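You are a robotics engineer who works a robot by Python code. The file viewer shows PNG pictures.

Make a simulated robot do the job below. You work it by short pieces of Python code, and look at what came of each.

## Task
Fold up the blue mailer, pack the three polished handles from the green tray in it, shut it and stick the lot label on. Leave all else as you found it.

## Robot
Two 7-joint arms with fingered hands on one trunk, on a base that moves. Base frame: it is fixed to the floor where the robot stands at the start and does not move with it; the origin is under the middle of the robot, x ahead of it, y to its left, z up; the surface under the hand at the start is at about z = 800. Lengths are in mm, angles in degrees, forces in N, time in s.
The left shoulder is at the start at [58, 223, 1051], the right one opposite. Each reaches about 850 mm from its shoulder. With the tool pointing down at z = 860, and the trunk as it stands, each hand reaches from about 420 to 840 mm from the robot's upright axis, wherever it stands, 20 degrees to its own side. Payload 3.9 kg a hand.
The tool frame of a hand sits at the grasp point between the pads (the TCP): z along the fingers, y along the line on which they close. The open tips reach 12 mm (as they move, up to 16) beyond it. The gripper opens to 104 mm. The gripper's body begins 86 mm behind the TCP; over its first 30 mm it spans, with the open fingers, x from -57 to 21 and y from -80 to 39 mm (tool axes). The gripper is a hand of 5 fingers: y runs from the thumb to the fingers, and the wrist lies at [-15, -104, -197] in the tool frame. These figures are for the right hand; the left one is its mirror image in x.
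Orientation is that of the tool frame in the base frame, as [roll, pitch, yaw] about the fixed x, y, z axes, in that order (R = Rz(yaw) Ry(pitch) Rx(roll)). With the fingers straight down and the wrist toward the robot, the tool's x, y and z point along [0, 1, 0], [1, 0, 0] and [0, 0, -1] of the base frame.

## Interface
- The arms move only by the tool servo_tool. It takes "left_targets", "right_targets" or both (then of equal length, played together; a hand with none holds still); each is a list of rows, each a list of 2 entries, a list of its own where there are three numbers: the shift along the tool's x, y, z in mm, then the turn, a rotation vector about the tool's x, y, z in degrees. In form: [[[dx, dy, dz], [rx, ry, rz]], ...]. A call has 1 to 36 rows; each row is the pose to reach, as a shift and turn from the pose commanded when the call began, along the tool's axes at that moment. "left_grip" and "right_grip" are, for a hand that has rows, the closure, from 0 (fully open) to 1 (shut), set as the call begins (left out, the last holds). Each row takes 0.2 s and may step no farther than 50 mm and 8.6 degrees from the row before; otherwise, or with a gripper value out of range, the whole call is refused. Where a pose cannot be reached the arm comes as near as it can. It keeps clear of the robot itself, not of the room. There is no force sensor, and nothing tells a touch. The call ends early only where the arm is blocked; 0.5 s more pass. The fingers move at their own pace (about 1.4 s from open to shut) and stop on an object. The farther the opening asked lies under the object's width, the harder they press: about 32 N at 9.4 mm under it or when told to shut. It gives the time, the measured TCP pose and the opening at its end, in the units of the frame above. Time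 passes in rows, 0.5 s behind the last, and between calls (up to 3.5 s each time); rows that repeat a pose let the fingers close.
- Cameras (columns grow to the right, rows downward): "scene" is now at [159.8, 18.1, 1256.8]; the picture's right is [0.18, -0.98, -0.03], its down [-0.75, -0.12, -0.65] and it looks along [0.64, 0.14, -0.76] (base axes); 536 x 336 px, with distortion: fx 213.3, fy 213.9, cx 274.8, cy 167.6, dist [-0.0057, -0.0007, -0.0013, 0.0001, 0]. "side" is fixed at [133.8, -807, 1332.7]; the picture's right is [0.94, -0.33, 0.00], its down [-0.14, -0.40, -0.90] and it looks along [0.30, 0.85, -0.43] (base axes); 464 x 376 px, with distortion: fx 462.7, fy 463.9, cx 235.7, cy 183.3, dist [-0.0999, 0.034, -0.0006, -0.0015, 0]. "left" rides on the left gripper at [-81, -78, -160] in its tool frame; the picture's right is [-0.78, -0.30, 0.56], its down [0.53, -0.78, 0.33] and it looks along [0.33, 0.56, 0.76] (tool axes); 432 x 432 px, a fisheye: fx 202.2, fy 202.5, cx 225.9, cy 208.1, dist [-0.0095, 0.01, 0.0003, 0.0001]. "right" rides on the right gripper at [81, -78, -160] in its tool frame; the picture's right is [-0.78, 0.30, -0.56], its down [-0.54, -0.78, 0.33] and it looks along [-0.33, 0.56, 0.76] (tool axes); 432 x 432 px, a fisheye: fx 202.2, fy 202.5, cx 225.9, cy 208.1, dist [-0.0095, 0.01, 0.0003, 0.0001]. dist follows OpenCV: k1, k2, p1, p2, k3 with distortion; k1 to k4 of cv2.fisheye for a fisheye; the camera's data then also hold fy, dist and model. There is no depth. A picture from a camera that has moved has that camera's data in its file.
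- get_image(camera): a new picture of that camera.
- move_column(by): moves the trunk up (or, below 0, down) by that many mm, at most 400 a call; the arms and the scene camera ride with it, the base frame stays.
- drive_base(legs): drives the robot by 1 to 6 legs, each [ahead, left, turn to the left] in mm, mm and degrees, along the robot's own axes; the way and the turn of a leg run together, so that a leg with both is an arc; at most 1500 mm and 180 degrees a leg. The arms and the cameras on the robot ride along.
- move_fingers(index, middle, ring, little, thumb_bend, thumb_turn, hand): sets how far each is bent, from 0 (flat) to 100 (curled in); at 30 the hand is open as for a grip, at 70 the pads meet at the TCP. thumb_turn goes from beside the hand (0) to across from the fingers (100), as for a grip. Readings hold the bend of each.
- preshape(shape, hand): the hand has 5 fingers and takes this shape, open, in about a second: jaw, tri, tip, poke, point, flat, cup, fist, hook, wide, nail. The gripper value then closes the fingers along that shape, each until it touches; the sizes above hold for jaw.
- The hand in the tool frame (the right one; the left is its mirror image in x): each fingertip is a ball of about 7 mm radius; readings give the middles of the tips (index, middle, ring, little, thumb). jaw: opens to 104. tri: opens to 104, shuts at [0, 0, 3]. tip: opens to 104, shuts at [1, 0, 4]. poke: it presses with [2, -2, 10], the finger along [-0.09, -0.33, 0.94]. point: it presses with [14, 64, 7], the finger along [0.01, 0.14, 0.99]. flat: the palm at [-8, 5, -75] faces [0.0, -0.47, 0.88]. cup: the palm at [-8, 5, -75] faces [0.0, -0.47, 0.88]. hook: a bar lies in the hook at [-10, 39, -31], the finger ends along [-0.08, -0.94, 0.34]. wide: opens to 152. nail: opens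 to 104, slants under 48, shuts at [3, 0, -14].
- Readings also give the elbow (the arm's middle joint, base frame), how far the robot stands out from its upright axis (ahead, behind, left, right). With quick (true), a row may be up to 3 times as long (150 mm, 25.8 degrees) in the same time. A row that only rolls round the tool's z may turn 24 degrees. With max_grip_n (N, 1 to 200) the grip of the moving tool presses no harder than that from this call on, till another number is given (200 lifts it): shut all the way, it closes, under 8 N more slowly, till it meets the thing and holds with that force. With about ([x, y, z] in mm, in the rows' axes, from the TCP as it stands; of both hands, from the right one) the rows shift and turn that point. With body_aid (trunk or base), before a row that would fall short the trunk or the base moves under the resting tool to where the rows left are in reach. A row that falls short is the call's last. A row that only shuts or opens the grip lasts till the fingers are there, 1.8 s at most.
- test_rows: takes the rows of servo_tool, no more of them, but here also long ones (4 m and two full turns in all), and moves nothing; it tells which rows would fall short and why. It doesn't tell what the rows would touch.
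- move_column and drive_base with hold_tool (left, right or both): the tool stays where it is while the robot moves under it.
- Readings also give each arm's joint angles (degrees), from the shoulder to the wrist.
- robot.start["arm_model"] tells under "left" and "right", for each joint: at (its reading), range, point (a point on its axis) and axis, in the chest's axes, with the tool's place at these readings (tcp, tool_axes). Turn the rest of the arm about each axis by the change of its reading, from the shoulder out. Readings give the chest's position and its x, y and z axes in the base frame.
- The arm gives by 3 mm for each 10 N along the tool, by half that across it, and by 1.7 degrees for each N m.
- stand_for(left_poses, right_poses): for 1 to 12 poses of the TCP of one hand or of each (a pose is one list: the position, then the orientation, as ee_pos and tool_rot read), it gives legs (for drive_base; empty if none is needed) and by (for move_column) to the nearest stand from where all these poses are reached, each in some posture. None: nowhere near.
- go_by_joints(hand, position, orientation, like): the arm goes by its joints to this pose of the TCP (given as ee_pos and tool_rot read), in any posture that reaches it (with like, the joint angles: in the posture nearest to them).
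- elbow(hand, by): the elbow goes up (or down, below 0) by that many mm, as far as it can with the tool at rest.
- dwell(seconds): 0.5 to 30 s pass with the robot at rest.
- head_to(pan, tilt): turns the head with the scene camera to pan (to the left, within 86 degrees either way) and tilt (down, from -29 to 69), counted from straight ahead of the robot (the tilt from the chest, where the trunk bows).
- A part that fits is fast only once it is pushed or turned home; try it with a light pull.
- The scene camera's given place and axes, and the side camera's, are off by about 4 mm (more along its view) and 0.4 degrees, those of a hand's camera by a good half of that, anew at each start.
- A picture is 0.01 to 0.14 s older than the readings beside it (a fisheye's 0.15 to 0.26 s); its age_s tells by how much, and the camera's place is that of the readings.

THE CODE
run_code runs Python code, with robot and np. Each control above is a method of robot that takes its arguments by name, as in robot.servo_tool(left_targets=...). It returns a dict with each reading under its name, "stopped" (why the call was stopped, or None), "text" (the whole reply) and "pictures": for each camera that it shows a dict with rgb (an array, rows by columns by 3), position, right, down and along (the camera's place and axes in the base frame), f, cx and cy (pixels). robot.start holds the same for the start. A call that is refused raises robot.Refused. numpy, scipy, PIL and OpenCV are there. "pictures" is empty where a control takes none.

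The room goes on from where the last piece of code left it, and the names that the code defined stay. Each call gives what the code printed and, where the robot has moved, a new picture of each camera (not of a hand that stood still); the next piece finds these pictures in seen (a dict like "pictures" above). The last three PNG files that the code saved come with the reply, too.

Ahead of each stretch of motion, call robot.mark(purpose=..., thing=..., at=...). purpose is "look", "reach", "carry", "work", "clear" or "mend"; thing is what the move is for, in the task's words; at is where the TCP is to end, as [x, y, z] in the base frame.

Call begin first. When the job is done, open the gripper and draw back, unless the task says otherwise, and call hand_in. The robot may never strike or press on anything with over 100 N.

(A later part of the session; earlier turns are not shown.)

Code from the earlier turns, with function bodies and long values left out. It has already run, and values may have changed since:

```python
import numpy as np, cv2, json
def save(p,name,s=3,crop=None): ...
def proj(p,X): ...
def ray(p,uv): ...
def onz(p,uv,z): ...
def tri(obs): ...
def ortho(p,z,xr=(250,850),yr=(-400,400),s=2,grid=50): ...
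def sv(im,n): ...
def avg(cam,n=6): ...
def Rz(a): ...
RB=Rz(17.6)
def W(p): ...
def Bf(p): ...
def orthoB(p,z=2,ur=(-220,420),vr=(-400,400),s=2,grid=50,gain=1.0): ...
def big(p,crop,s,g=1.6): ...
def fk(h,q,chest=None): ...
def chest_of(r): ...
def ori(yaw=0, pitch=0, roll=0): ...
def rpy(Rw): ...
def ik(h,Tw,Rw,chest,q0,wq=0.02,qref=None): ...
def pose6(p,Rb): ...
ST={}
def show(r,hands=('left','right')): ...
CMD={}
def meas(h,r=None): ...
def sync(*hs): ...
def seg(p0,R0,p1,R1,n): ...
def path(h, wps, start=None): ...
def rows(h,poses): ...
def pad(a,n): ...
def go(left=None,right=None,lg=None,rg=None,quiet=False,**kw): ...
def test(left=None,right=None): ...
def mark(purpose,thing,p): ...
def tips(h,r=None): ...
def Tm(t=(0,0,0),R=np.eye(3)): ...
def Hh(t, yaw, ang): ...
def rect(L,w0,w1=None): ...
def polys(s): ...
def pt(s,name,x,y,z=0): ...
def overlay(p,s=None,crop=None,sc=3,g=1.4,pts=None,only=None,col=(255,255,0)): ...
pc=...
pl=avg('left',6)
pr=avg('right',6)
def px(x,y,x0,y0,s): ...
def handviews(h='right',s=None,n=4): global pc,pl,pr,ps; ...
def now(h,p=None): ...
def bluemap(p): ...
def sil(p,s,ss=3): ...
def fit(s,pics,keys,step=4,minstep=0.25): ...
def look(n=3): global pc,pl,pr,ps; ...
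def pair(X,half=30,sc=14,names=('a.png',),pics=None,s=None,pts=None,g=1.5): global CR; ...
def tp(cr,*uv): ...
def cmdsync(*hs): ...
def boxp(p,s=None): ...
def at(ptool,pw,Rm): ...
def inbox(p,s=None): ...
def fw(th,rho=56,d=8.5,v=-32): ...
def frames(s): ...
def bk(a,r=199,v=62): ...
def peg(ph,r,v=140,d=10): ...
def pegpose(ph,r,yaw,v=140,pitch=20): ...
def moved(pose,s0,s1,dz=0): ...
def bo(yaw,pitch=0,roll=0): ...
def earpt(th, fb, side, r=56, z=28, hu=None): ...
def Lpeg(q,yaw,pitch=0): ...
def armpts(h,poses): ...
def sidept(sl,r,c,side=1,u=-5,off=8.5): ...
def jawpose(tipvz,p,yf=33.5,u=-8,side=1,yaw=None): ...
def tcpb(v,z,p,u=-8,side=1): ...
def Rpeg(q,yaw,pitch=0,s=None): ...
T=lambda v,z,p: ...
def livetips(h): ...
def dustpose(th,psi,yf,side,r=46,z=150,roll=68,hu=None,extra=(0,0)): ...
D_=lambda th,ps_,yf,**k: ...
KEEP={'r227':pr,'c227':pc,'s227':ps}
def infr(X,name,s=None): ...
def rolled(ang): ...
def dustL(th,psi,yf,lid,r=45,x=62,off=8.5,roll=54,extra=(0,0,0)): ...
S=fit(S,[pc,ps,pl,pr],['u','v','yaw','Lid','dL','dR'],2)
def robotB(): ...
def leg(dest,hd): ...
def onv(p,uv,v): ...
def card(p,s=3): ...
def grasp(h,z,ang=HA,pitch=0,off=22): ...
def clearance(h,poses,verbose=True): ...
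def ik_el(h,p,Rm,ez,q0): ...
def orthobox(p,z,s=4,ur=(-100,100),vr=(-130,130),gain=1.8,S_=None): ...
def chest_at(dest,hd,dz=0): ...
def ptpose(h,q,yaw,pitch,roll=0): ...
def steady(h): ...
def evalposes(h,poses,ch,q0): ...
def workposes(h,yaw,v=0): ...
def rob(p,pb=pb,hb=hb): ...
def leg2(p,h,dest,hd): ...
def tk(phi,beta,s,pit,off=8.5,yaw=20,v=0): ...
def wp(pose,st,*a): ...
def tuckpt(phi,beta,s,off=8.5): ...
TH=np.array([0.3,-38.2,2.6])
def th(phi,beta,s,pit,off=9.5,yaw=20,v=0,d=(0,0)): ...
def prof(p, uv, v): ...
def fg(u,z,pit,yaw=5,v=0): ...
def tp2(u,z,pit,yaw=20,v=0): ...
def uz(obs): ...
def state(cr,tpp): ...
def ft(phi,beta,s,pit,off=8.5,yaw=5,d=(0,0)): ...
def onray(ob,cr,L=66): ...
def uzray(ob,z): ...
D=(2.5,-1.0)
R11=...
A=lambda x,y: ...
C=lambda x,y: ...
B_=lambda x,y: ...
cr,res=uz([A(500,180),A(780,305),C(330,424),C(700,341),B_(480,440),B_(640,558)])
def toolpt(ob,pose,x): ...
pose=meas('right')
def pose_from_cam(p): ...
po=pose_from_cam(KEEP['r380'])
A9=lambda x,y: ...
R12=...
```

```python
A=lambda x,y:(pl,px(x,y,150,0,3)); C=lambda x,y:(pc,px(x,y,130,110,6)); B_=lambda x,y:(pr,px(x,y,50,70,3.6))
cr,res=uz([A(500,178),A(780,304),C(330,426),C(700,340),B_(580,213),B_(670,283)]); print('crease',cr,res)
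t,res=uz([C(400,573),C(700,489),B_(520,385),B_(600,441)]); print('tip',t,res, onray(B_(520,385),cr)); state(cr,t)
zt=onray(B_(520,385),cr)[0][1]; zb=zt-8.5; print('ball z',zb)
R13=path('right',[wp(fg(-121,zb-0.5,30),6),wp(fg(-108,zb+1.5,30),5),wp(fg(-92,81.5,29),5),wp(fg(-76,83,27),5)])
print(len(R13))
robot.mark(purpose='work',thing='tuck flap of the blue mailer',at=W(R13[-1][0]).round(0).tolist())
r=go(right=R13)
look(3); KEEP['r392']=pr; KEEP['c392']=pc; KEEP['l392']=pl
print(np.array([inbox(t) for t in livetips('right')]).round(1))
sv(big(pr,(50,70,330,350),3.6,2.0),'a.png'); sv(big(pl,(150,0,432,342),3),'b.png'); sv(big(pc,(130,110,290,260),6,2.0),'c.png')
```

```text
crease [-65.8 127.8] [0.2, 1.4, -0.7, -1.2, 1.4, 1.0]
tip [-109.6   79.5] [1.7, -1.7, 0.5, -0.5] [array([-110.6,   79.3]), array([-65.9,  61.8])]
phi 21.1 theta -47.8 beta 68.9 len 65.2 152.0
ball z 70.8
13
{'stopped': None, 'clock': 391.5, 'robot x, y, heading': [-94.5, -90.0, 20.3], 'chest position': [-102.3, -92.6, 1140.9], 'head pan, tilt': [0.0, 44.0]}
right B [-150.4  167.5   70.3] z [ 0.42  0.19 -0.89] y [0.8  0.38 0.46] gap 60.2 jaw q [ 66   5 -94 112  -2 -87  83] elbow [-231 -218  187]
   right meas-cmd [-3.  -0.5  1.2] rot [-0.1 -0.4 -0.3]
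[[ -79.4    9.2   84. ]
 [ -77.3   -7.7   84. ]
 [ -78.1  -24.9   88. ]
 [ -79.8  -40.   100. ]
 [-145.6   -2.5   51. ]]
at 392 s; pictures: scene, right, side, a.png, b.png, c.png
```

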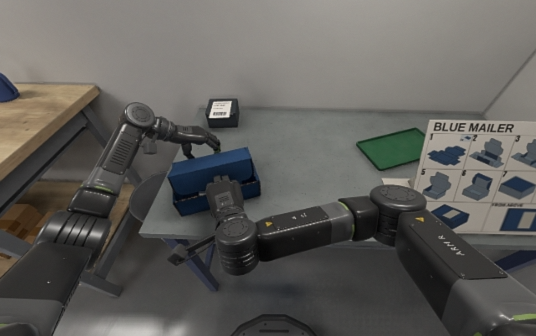

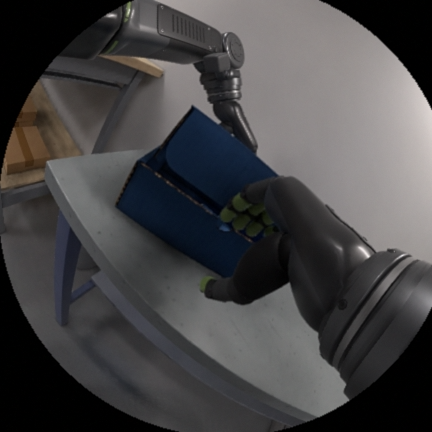

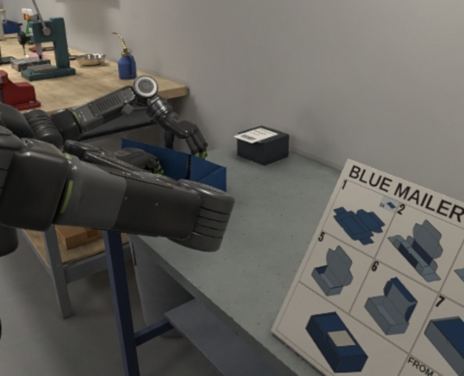

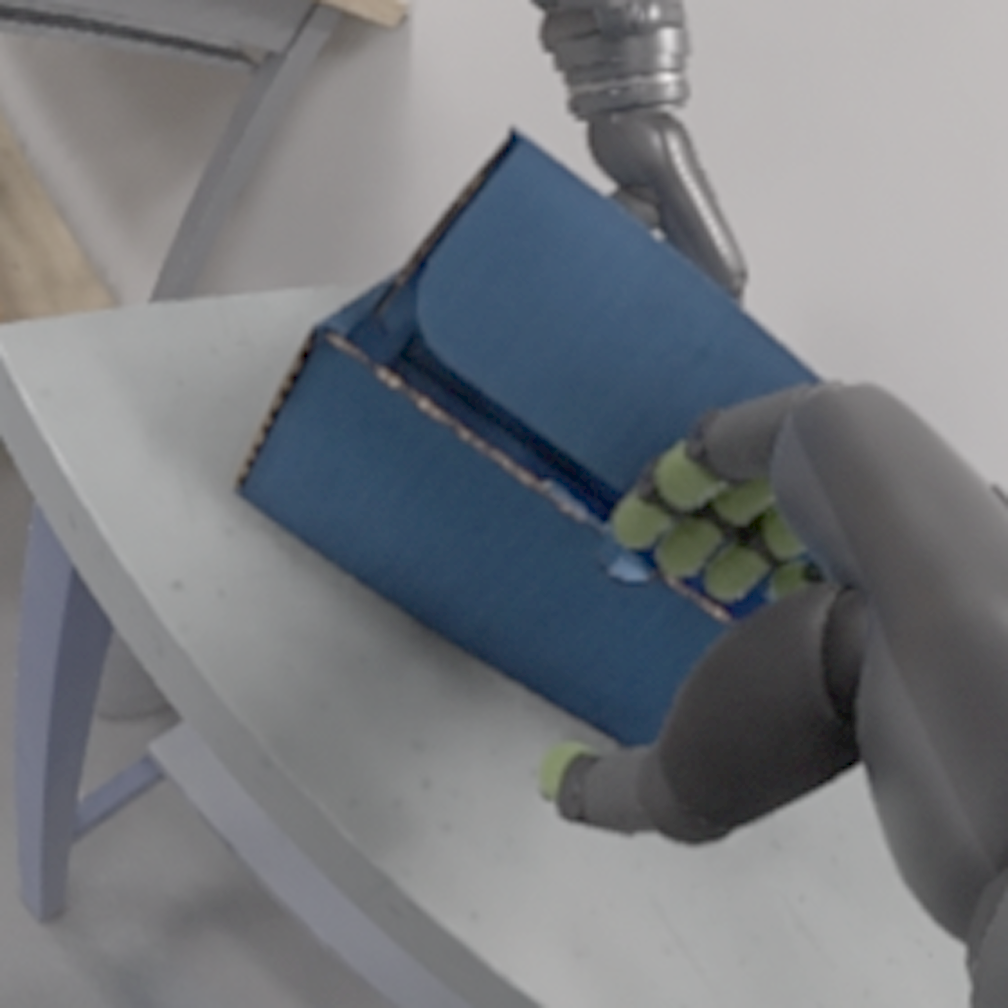

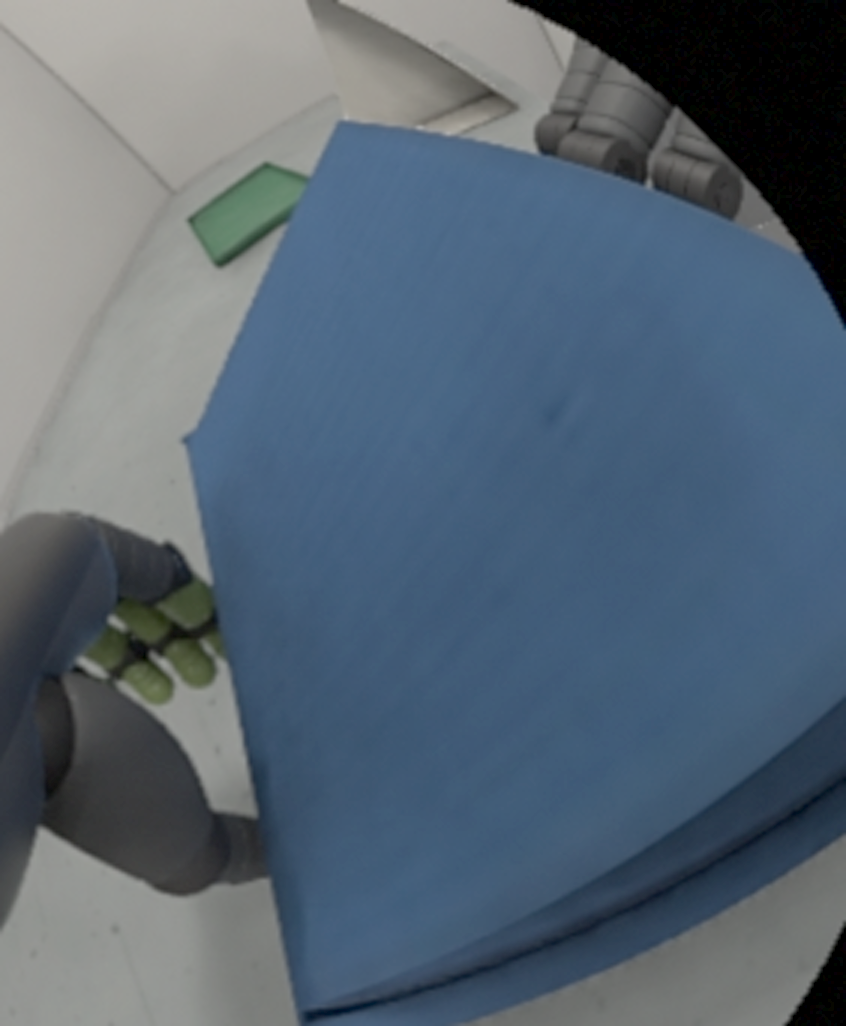

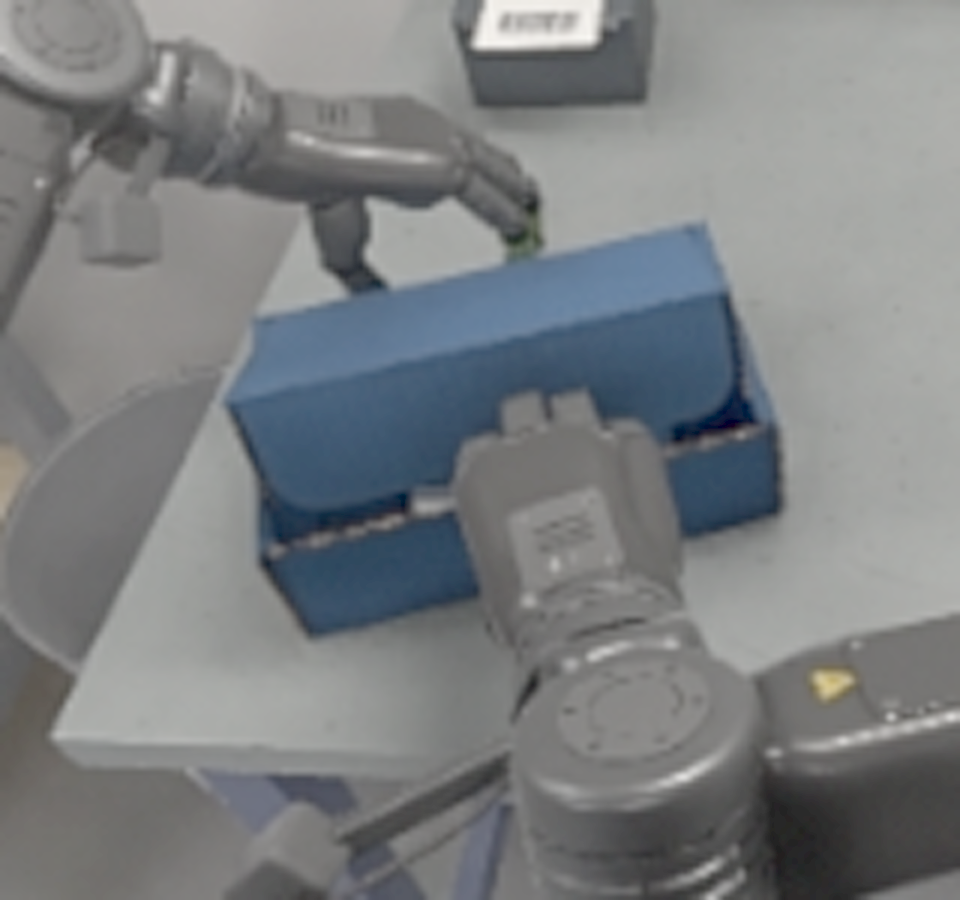

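```python
CIR=[(np.array([-11,38.1,3.8]),7),(np.array([-11,46,-9.]),8),(np.array([-11,55,-35.]),9)]
def rollpose(prev,pit,phi,beta,phi0,beta0,yaw=5):
    # keep the touching knuckle on the flap, with no sliding
    def fr(phi,beta):
        t=np.radians(phi-beta); return tuckpt(phi,beta,0,0),np.array([-np.cos(t),np.sin(t)]),np.array([np.sin(t),np.cos(t)])
    e0,d0,n0=fr(phi0,beta0); e1,d1,n1=fr(phi,beta); Rm=bo(yaw,pit); Rb=Rz(-S['yaw'])
    cs0=[inbox(prev[0]+prev[1]@c)[[0,2]] for c,r_ in CIR]; rel=[(Rb@Rm@c)[[0,2]] for c,r_ in CIR]
    gap0=min((c-e0)@n0-r_ for c,(_,r_) in zip(cs0,CIR))
    k=int(np.argmin([c@n1-r_ for c,(_,r_) in zip(rel,CIR)]))
    s=(cs0[k]-e0)@d0; q=e1+s*d1+(CIR[k][1]+gap0)*n1
    return (at(CIR[k][0],boxp([q[0],inbox(prev[0]+prev[1]@CIR[k][0])[1],q[1]]),Rm),Rm),k,s,gap0
R14=[];prev=CMD['right'];b0=106
for pit,be in [(24,106.3),(21,106.6),(18,107),(15,107.3),(12,107.6),(9,108),(6,108),(3,108),(0,108)]:
    prev,k,s,g0=rollpose(prev,pit,29.5,be,29.5,b0); b0=be; R14.append(prev); print(pit,k,round(s,1),round(g0,1),[inbox(prev[0]+prev[1]@c)[[0,2]].round(1).tolist() for c,_ in CIR])
test(right=R14)
r=go(right=R14)
look(3); KEEP['r394']=pr; KEEP['c394']=pc; KEEP['l394']=pl
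print(np.array([inbox(t) for t in livetips('right')]).round(1),ST['right_bend'])
sv(big(pr,(50,70,330,350),3.6,2.0),'a.png'); sv(big(pl,(150,0,432,342),3),'b.png'); sv(big(pc,(130,110,290,260),6,2.0),'c.png')
```

```text
24 0 65.4 -1.7 [[-74.6, 82.9], [-72.6, 97.8], [-75.0, 125.3]]
21 1 50.4 -1.7 [[-74.7, 82.9], [-71.9, 97.7], [-72.8, 125.2]]
18 1 50.4 -1.7 [[-75.1, 82.9], [-71.6, 97.5], [-71.1, 125.0]]
15 1 50.4 -1.7 [[-75.6, 83.0], [-71.3, 97.4], [-69.4, 124.9]]
12 1 50.4 -1.7 [[-76.1, 83.2], [-71.1, 97.4], [-67.7, 124.7]]
9 2 23.0 -1.7 [[-76.9, 83.3], [-71.1, 97.2], [-66.3, 124.3]]
6 2 23.0 -1.7 [[-79.0, 84.0], [-72.5, 97.5], [-66.3, 124.3]]
3 2 23.0 -1.7 [[-81.1, 84.7], [-73.9, 97.9], [-66.3, 124.3]]
0 2 23.0 -1.7 [[-83.1, 85.5], [-75.2, 98.3], [-66.3, 124.3]]
every row is in reach
right fingertips at the last pose, as now bent (base frame): [[263.0, 213.0, 887.0], [276.0, 201.0, 887.0], [286.0, 188.0, 891.0], [299.0, 179.0, 903.0], [212.0, 157.0, 888.0]]
{'stopped': None, 'clock': 393.7, 'robot x, y, heading': [-94.5, -90.0, 20.3], 'chest position': [-102.2, -92.6, 1140.6], 'head pan, tilt': [0.0, 44.0]}
right B [-159.9  164.2   91.9] z [ 0.01  0.01 -1.  ] y [0.91 0.42 0.01] gap 60.4 jaw q [ 73   1 -80 104  34 -93  71] elbow [-214 -192  222]
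   right meas-cmd [-3.1  1.1  2.6] rot [ 0.3 -0.6 -0.3]
[[ -87.8    8.1   87. ]
 [ -85.    -9.3   87. ]
 [ -85.1  -25.7   91. ]
 [ -80.4  -40.8  103. ]
 [-162.5   -4.6   88. ]] [47.0, 46.0, 47.0, 47.0, 47.0, 100.0]
at 394 s; pictures: scene, right, side, a.png, b.png, c.png
```

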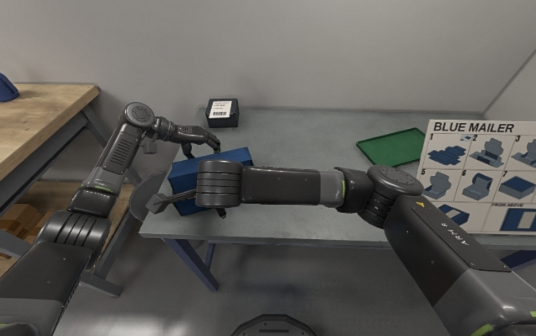

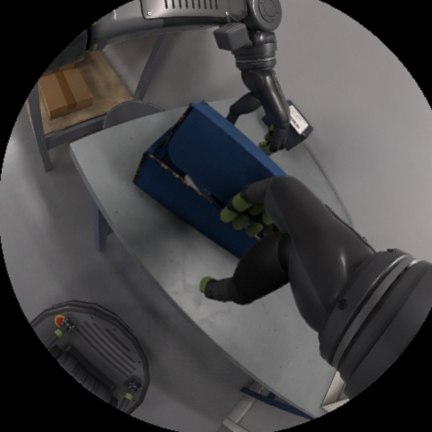

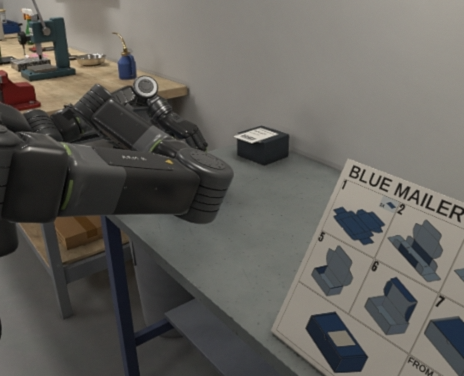

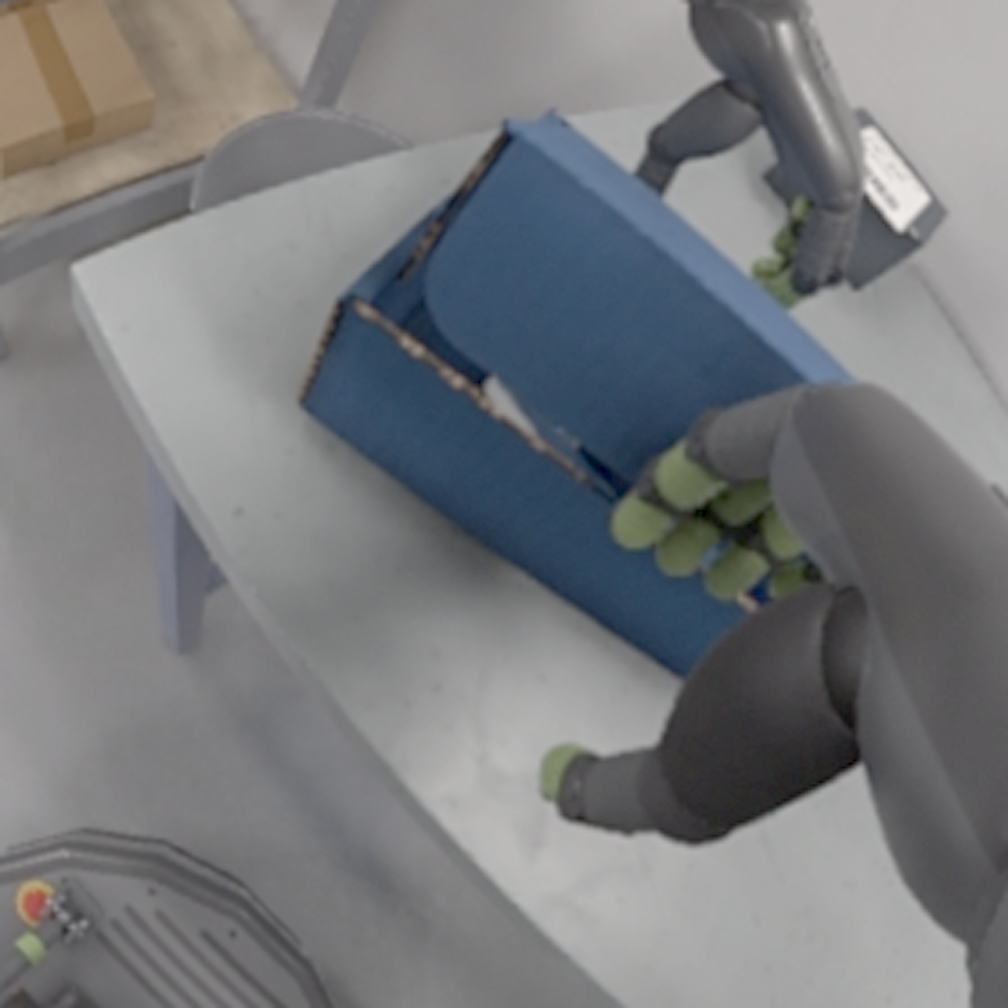

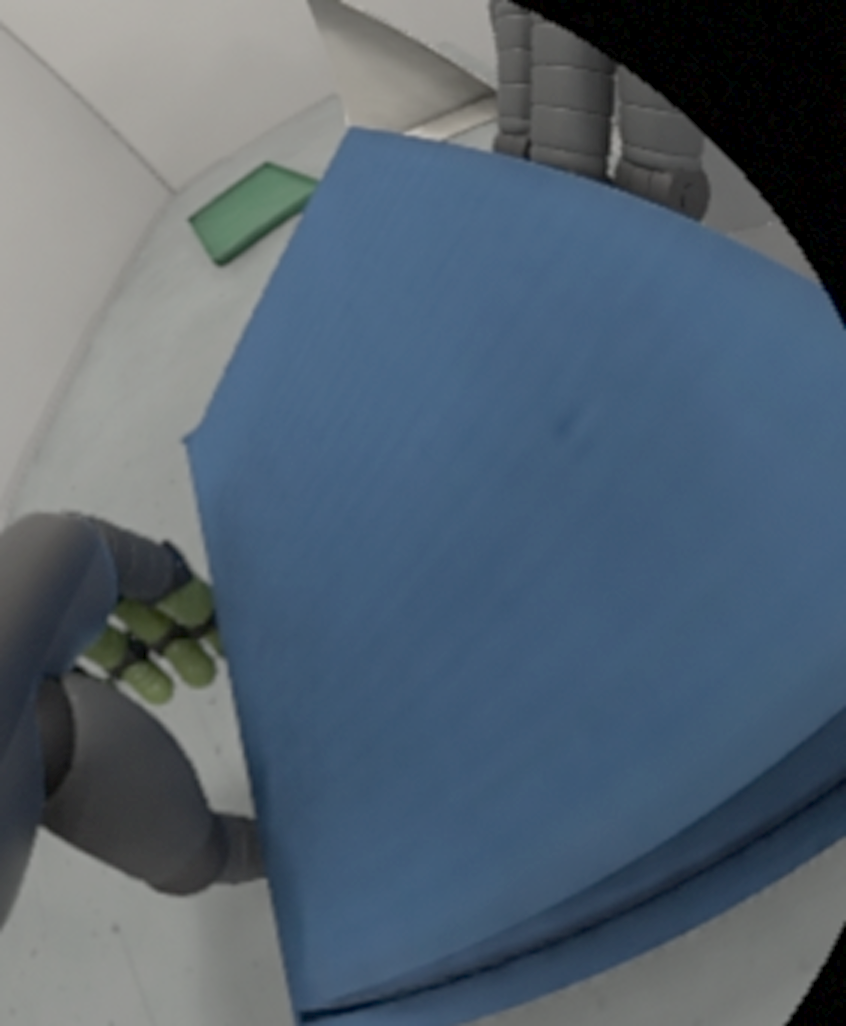

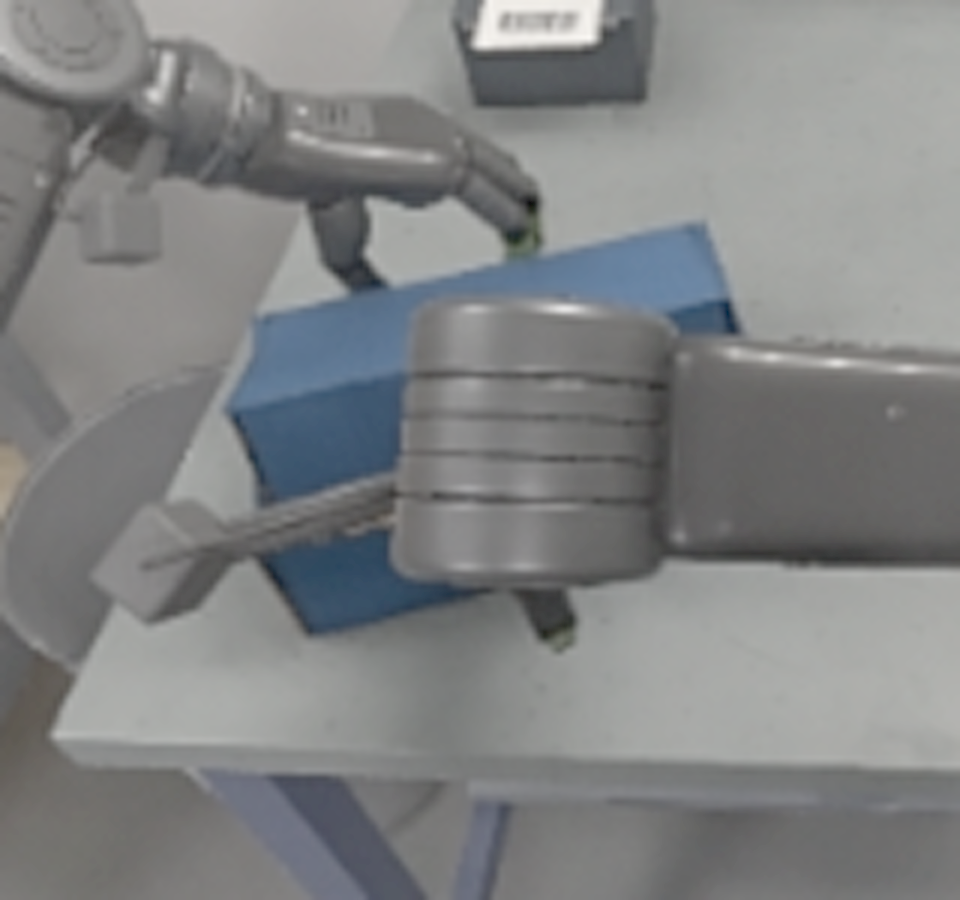

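```python
A=lambda x,y:(pl,px(x,y,150,0,3)); C=lambda x,y:(pc,px(x,y,130,110,6)); B_=lambda x,y:(pr,px(x,y,50,70,3.6))
cr,res=uz([A(470,148),A(780,265),C(330,390),C(700,306),B_(600,201),B_(780,353)]); print('crease',cr,res)
for ob in (B_(470,362),B_(545,420),B_(610,468)): print(onray(ob,cr,65.5))
print('wall top',[uzray(ob,71.5) for ob in [B_(410,345),B_(460,382),B_(540,445),B_(590,485)]])
t=onray(B_(545,420),cr,65.5)[1]; state(cr,t)
sv(big(pr,(140,130,250,230),9,2.2),'a.png')
```

```text
crease [-57.9 143.4] [-0.4, 0.3, 0.7, 0.1, 0.4, -1.2]
[array([-123.4,  141.5]), array([-74.7,  80.1])]
[array([-123.4,  141.9]), array([-74.1,  79.9])]
[array([-123.4,  142.8]), array([-72.7,  79.6])]
wall top [array([-77.2,  91.7,  71.5]), array([-76.5,  72.3,  71.5]), array([-76.5,  40.5,  71.5]), array([-76.7,  19.9,  71.5])]
phi 27.7 theta -75.7 beta 103.4 len 65.5 151.3
at 394 s; pictures: a.png
```

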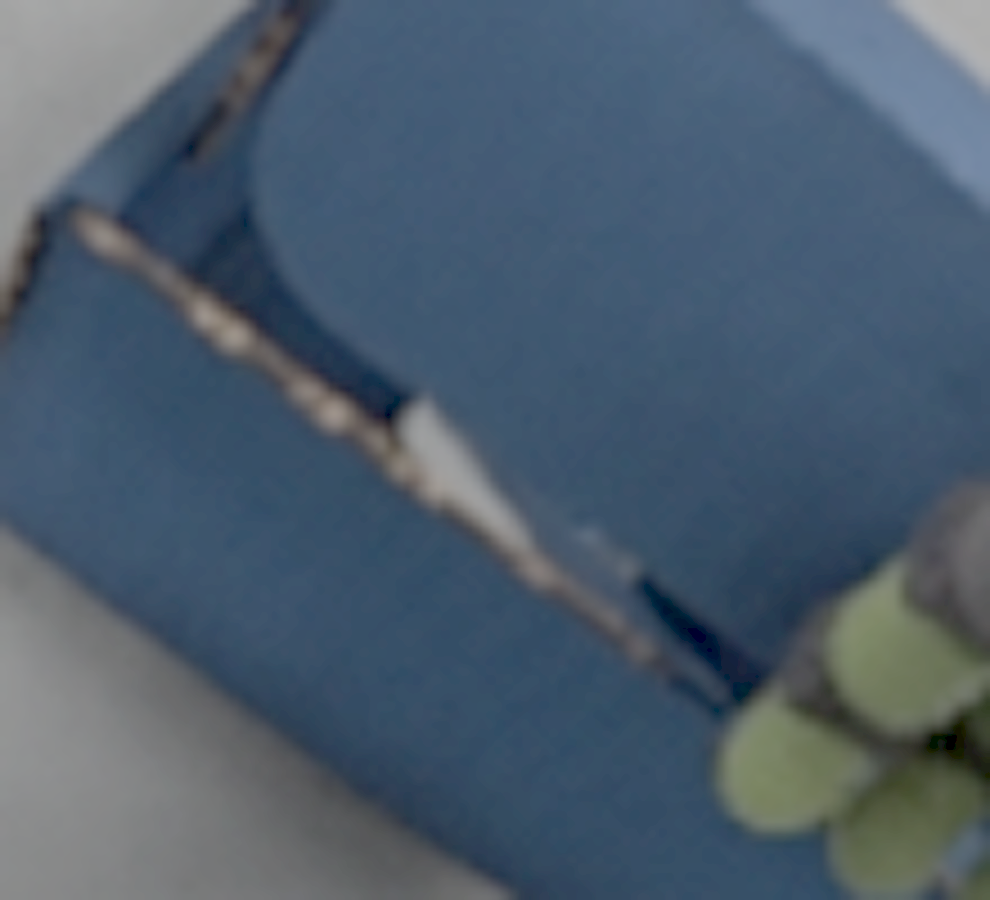

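```python
p0,R0=CMD['right']; c0=inbox(p0+R0@CIR[2][0])
def about_hinge(q,dphi):
    a=np.radians(dphi); x,z=q[0]-76,q[2]-71.5; return np.array([76+x*np.cos(a)-z*np.sin(a),q[1],71.5+x*np.sin(a)+z*np.cos(a)])
c1=c0+[1.6,0,-0.4]
R15=[(at(CIR[2][0],boxp(c),R0),R0) for c in [c1,c1]+[about_hinge(c1,d) for d in (1.2,2.4,3.6,4.8,6,7.5,9)]]
print([inbox(p_+R_@CIR[2][0])[[0,2]].round(1).tolist() for p_,R_ in R15])
robot.mark(purpose='work',thing='tuck flap of the blue mailer',at=W(R15[-1][0]).round(0).tolist())
r=go(right=R15)
look(3); KEEP['r396']=pr; KEEP['c396']=pc; KEEP['l396']=pl
print(np.array([inbox(t) for t in livetips('right')]).round(1),ST['right_bend'])
sv(big(pr,(50,70,330,350),3.6,2.0),'a.png'); sv(big(pl,(150,0,432,342),3),'b.png'); sv(big(pr,(140,110,250,210),9,2.2),'c.png')
```

```text
[[-64.7, 123.9], [-64.7, 123.9], [-65.7, 120.9], [-66.7, 118.0], [-67.7, 115.0], [-68.6, 112.0], [-69.4, 108.9], [-70.3, 105.1], [-71.1, 101.3]]
{'stopped': None, 'clock': 396.0, 'robot x, y, heading': [-94.5, -89.9, 20.3], 'chest position': [-102.2, -92.5, 1140.6], 'head pan, tilt': [0.0, 44.0]}
right B [-165.7  161.6   67.1] z [ 0.01  0.01 -1.  ] y [0.9  0.43 0.01] gap 60.3 jaw q [ 70   2 -82 104  32 -91  72] elbow [-219 -195  207]
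   right meas-cmd [-4.3  0.1  0.8] rot [ 0.3 -0.7 -0.2]
[[ -92.8    8.2   64. ]
 [ -91.4   -9.4   64. ]
 [ -89.3  -26.2   68. ]
 [ -85.4  -40.7   80. ]
 [-166.7   -5.1   65. ]] [47.0, 47.0, 47.0, 47.0, 47.0, 100.0]
at 396 s; pictures: scene, right, side, a.png, b.png, c.png
```

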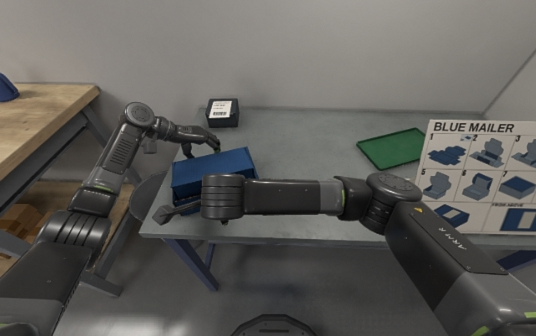

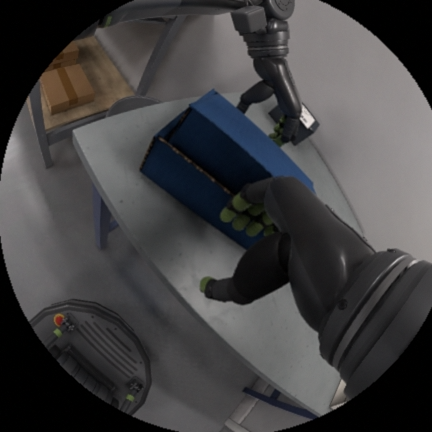

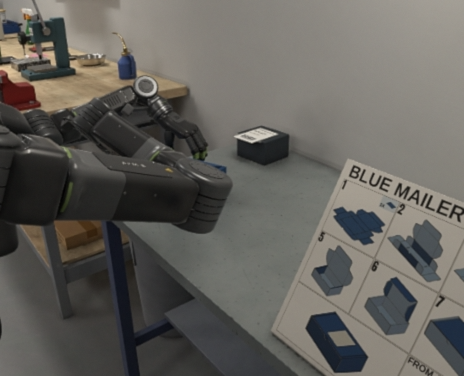

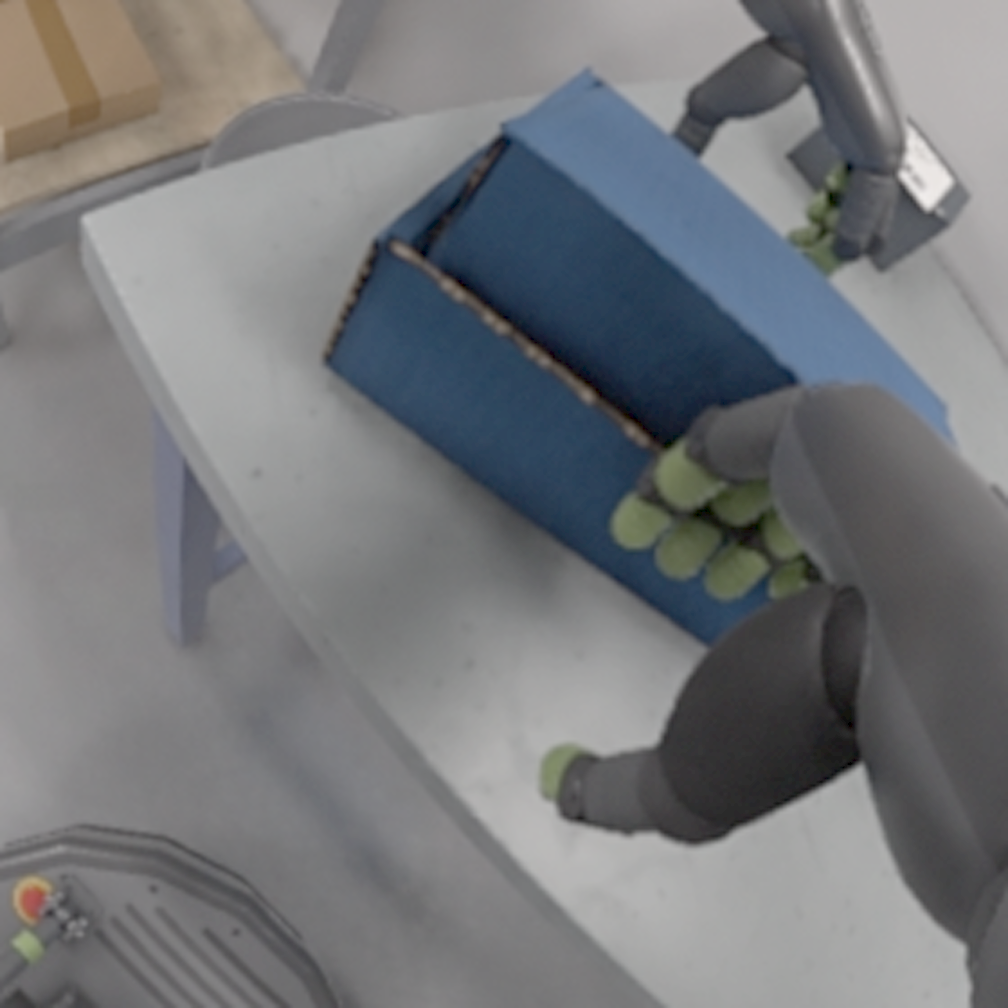

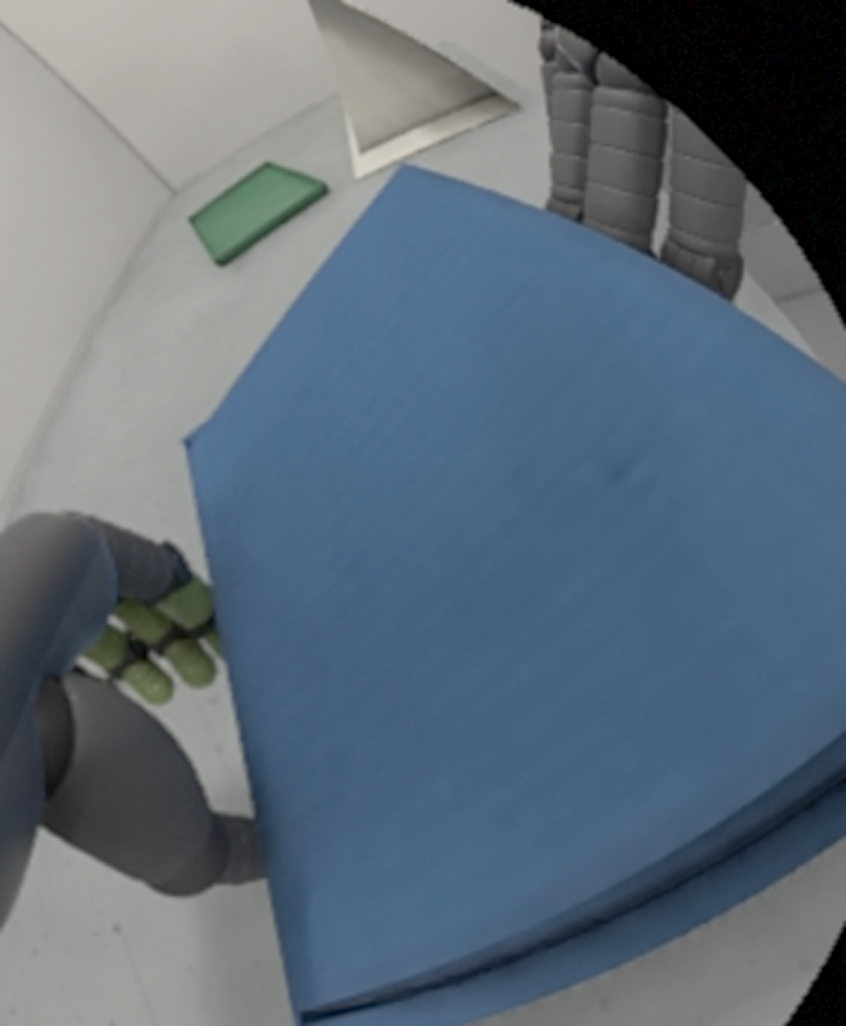

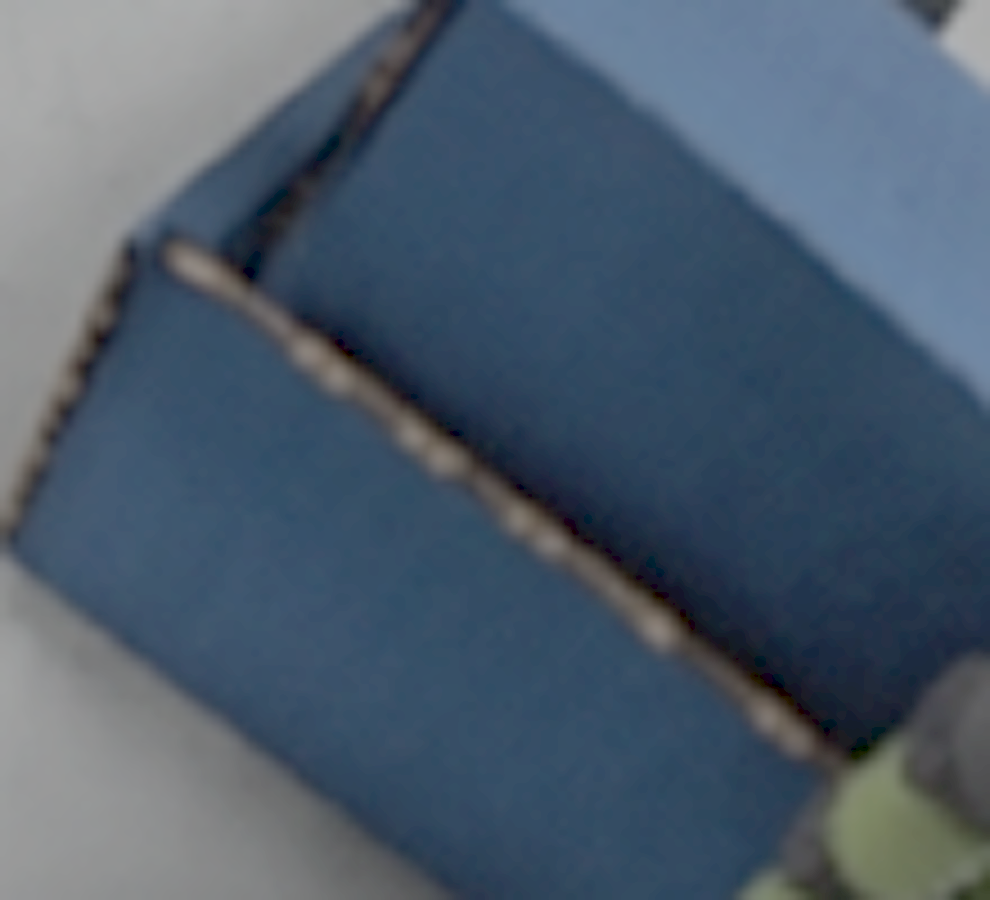

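```python
def lidpt(phi,r_,off=8.5):
    f=np.radians(phi); return np.array([76-r_*np.cos(f)+off*np.sin(f),71.5+r_*np.sin(f)+off*np.cos(f)])
R16=path('right',[wp(fg(-99,66,0),5),wp(fg(-100,112,3),24),wp(fg(-80,138,5),20),wp(fg(-48,134,5),20),wp(fg(*lidpt(19,133),5),8),wp(fg(*lidpt(12,133),4),7),wp(fg(*lidpt(5,133),3),7),wp(fg(*(lidpt(0,133)+[0,-1.5]),2),5)])
print(len(R16)); test(right=R16)
robot.mark(purpose='work',thing='lid of the blue mailer',at=W(R16[-1][0]).round(0).tolist())
r=go(right=R16)
look(3); KEEP['r401']=pr; KEEP['c401']=pc; KEEP['l401']=pl
print(np.array([inbox(t) for t in livetips('right')]).round(1),ST['right_bend'])
sv(big(pr,(50,70,330,350),3.6,2.0),'a.png'); sv(big(pl,(150,0,432,342),3),'b.png'); sv(big(pc,(130,110,290,260),6,2.0),'c.png')
```

```text
20
every row is in reach
right fingertips at the last pose, as now bent (base frame): [[284.0, 230.0, 880.0], [296.0, 218.0, 880.0], [307.0, 205.0, 884.0], [319.0, 196.0, 896.0], [233.0, 175.0, 878.0]]
{'stopped': None, 'clock': 400.4, 'robot x, y, heading': [-94.5, -89.9, 20.3], 'chest position': [-101.3, -92.6, 1140.5], 'head pan, tilt': [0.0, 44.0]}
right B [-133.4  172.8   82.9] z [ 0.03  0.01 -1.  ] y [0.9  0.43 0.03] gap 60.4 jaw q [ 72   0 -80  98  33 -88  68] elbow [-216 -188  221]
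   right meas-cmd [-1.5 -0.7  2. ] rot [-0.2 -0.1 -0.1]
[[ -60.8    8.6   80. ]
 [ -59.4   -9.    81. ]
 [ -58.1  -25.3   84. ]
 [ -54.2  -39.7   96. ]
 [-134.9   -3.3   78. ]] [47.0, 47.0, 47.0, 47.0, 47.0, 100.0]
at 400 s; pictures: scene, right, side, a.png, b.png, c.png
```

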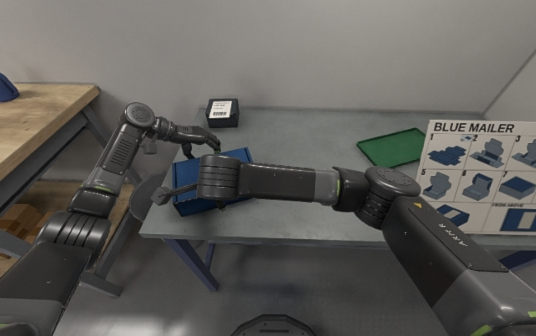

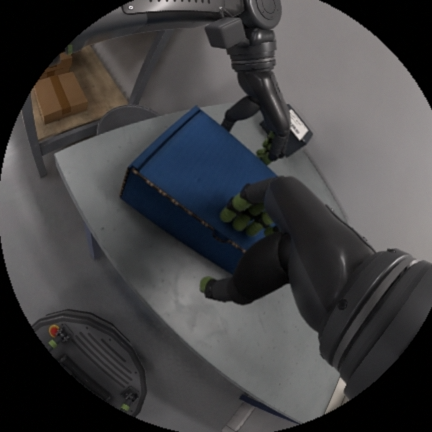

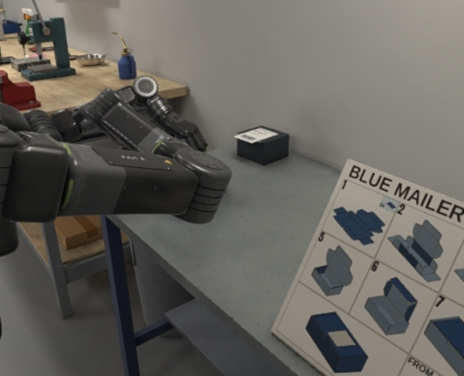

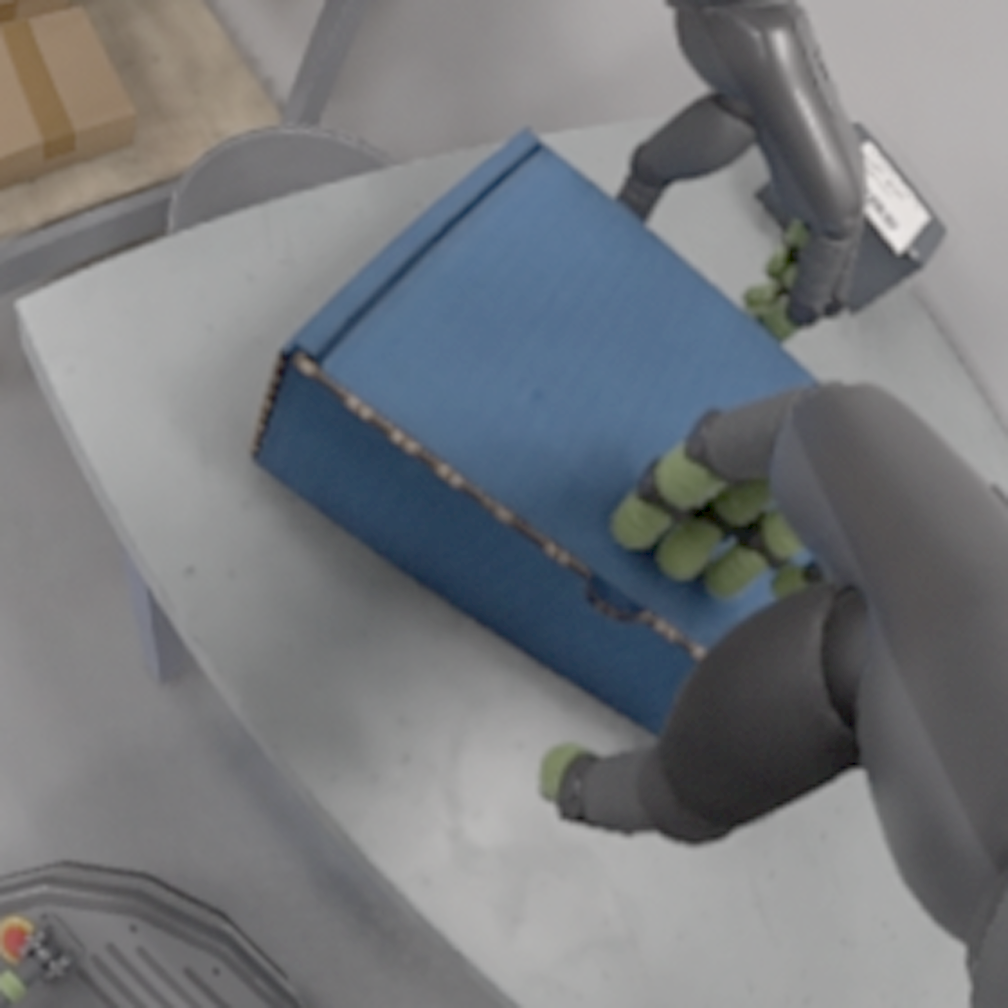

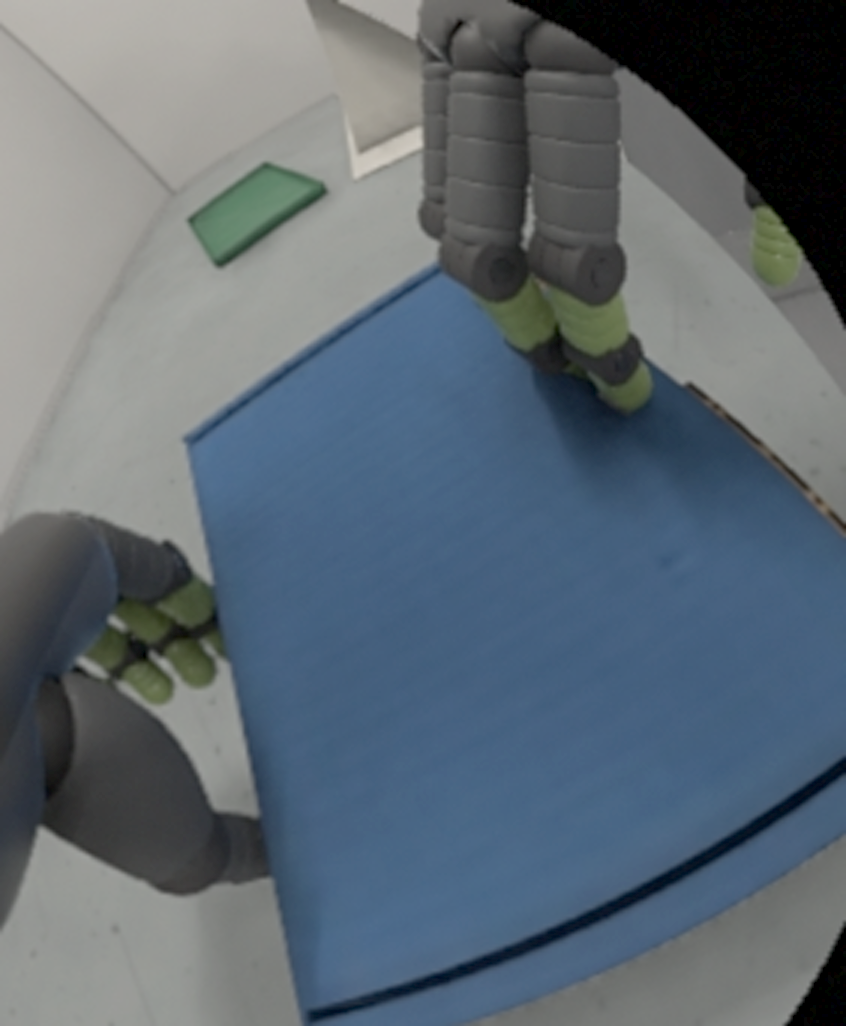

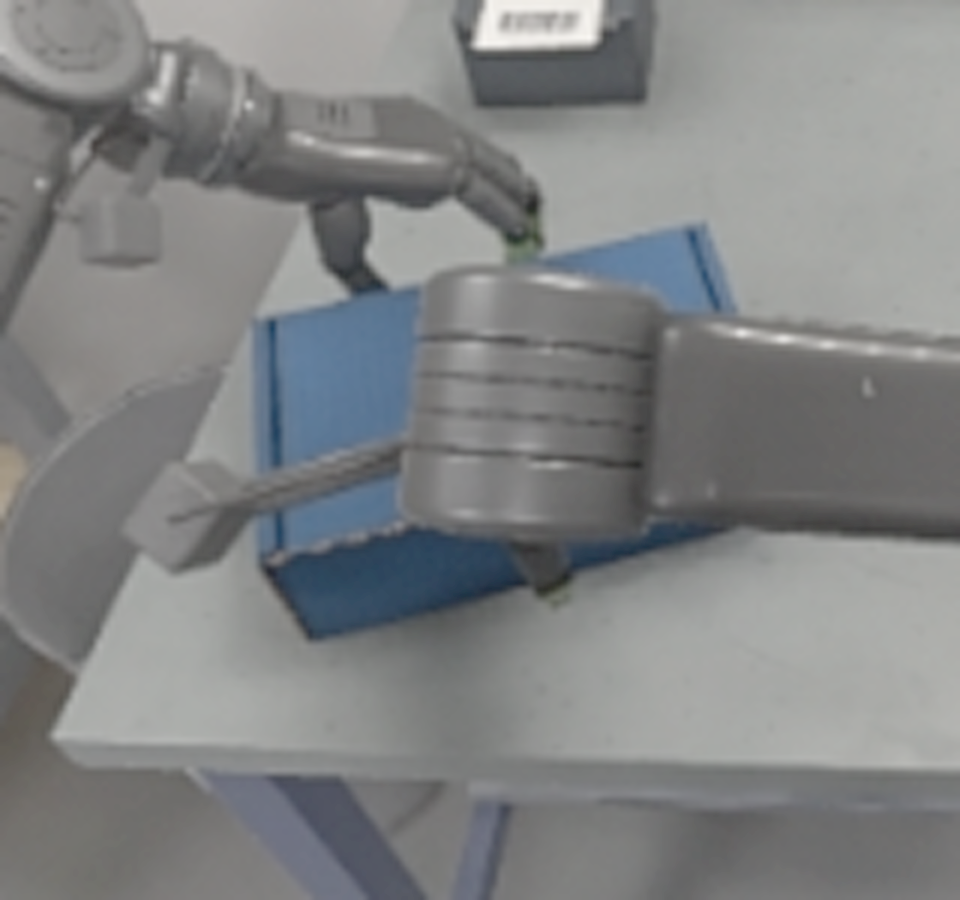

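```python
LN=np.array([222.,256.2,73.]); LYAW=5.4
def labp(a,b=0,z=0): return LN+Rz(LYAW)@np.array([a,b,z],float)
RL=ori(LYAW-10,50)
R17=path('right',[wp(fg(*(lidpt(0,133)+[0,-3.2]),2),1),wp(fg(-57,76.8,2),5),wp(fg(-57,92,2),8),(boxp([-70,-60,135]),bo(22,3),28),(boxp([-15,-175,150]),bo(55,5),30)])
L17=[CMD['left']]*4+path('left',[(boxp([106,20,62]),bo(-86,10),10),(boxp([130,15,100]),bo(-72,18),25),(labp(-85,8,42),ori(LYAW-32,36),25),(labp(-45,2,12),ori(LYAW-12,47),18)])
print(len(R17),len(L17)); test(left=L17+[(labp(20),RL)],right=R17)
armpts('left',L17[4::2]+[(labp(20),RL)]); armpts('right',R17[::4]+R17[-1:])
print('lay'); armpts('left',[(labp(20),RL),(labp(-40,0,80),RL),(boxp([60,-19,170]),bo(-10,52)),(boxp([-38,-19,135]),bo(-10,58)),(boxp([-38,-19,92]),bo(-10,55))])
```

```text
13 16
every row is in reach
left fingertips at the last pose, as now bent (base frame): [[617.0, 394.0, 896.0], [613.0, 411.0, 896.0], [608.0, 426.0, 899.0], [596.0, 438.0, 908.0], [573.0, 390.0, 845.0]]
right fingertips at the last pose, as now bent (base frame): [[423.0, 149.0, 951.0], [441.0, 150.0, 952.0], [457.0, 151.0, 955.0], [472.0, 153.0, 967.0], [433.0, 75.0, 945.0]]
[ 58  28 -25  57  79 -82 -63] err 0.0 elbow [-299.  382.  179.] wrist [ -1. 391. 232.]
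[ 58  28 -23  57  79 -79 -60] err 0.0 elbow [-297.  383.  183.] wrist [ -1. 398. 244.]
[ 56  29 -20  62  77 -73 -51] err 0.0 elbow [-306.  388.  175.] wrist [-14. 402. 255.]
[ 51  27 -16  68  72 -59 -44] err 0.0 elbow [-319.  379.  150.] wrist [-29. 387. 236.]
[ 46  22 -12  71  62 -45 -35] err 0.0 elbow [-326.  356.  126.] wrist [-36. 359. 213.]
[ 41  13  -6  71  44 -30 -28] err 0.0 elbow [-333.  306.   96.] wrist [-39. 317. 167.]
[ 55   2   6  37  80 -12 -84] err 0.1 elbow [-274.  251.  148.] wrist [ 26. 290. 120.]
[ 72   0 -80  97  33 -87  67] err 0.0 elbow [-215. -186.  219.] wrist [-226.  112.  273.]
[ 73   0 -79  98  34 -89  67] err 0.0 elbow [-212. -184.  226.] wrist [-226.  112.  288.]
[ 76  15 -70  97  54 -72  30] err 0.0 elbow [-208. -270.  246.] wrist [-134.   11.  329.]
[ 74  18 -56  75  81 -72 -26] err 0.0 elbow [-213. -288.  241.] wrist [-12. -83. 337.]
[ 74  18 -56  75  81 -72 -26] err 0.0 elbow [-213. -288.  241.] wrist [-12. -83. 337.]
lay
[ 55   5  -3  37  87  -9 -82] err 0.0 elbow [-275.  264.  148.] wrist [ 26. 290. 120.]
[ 46 -10  22  74  27 -35 -47] err 0.0 elbow [-306.  185.  112.] wrist [-34. 285. 200.]
[ 17 -20   3 116 -15 -38  -9] err 0.0 elbow [-444.  119.   43.] wrist [-199.  186.  209.]
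[ -6 -20  -7 127 -24 -21   1] err 0.0 elbow [-570.  110.   33.] wrist [-294.  151.  151.]
[ -8 -20  -5 123 -25 -18   2] err 0.0 elbow [-580.  110.   34.] wrist [-293.  151.  120.]
at 400 s; pictures: scene, side
```

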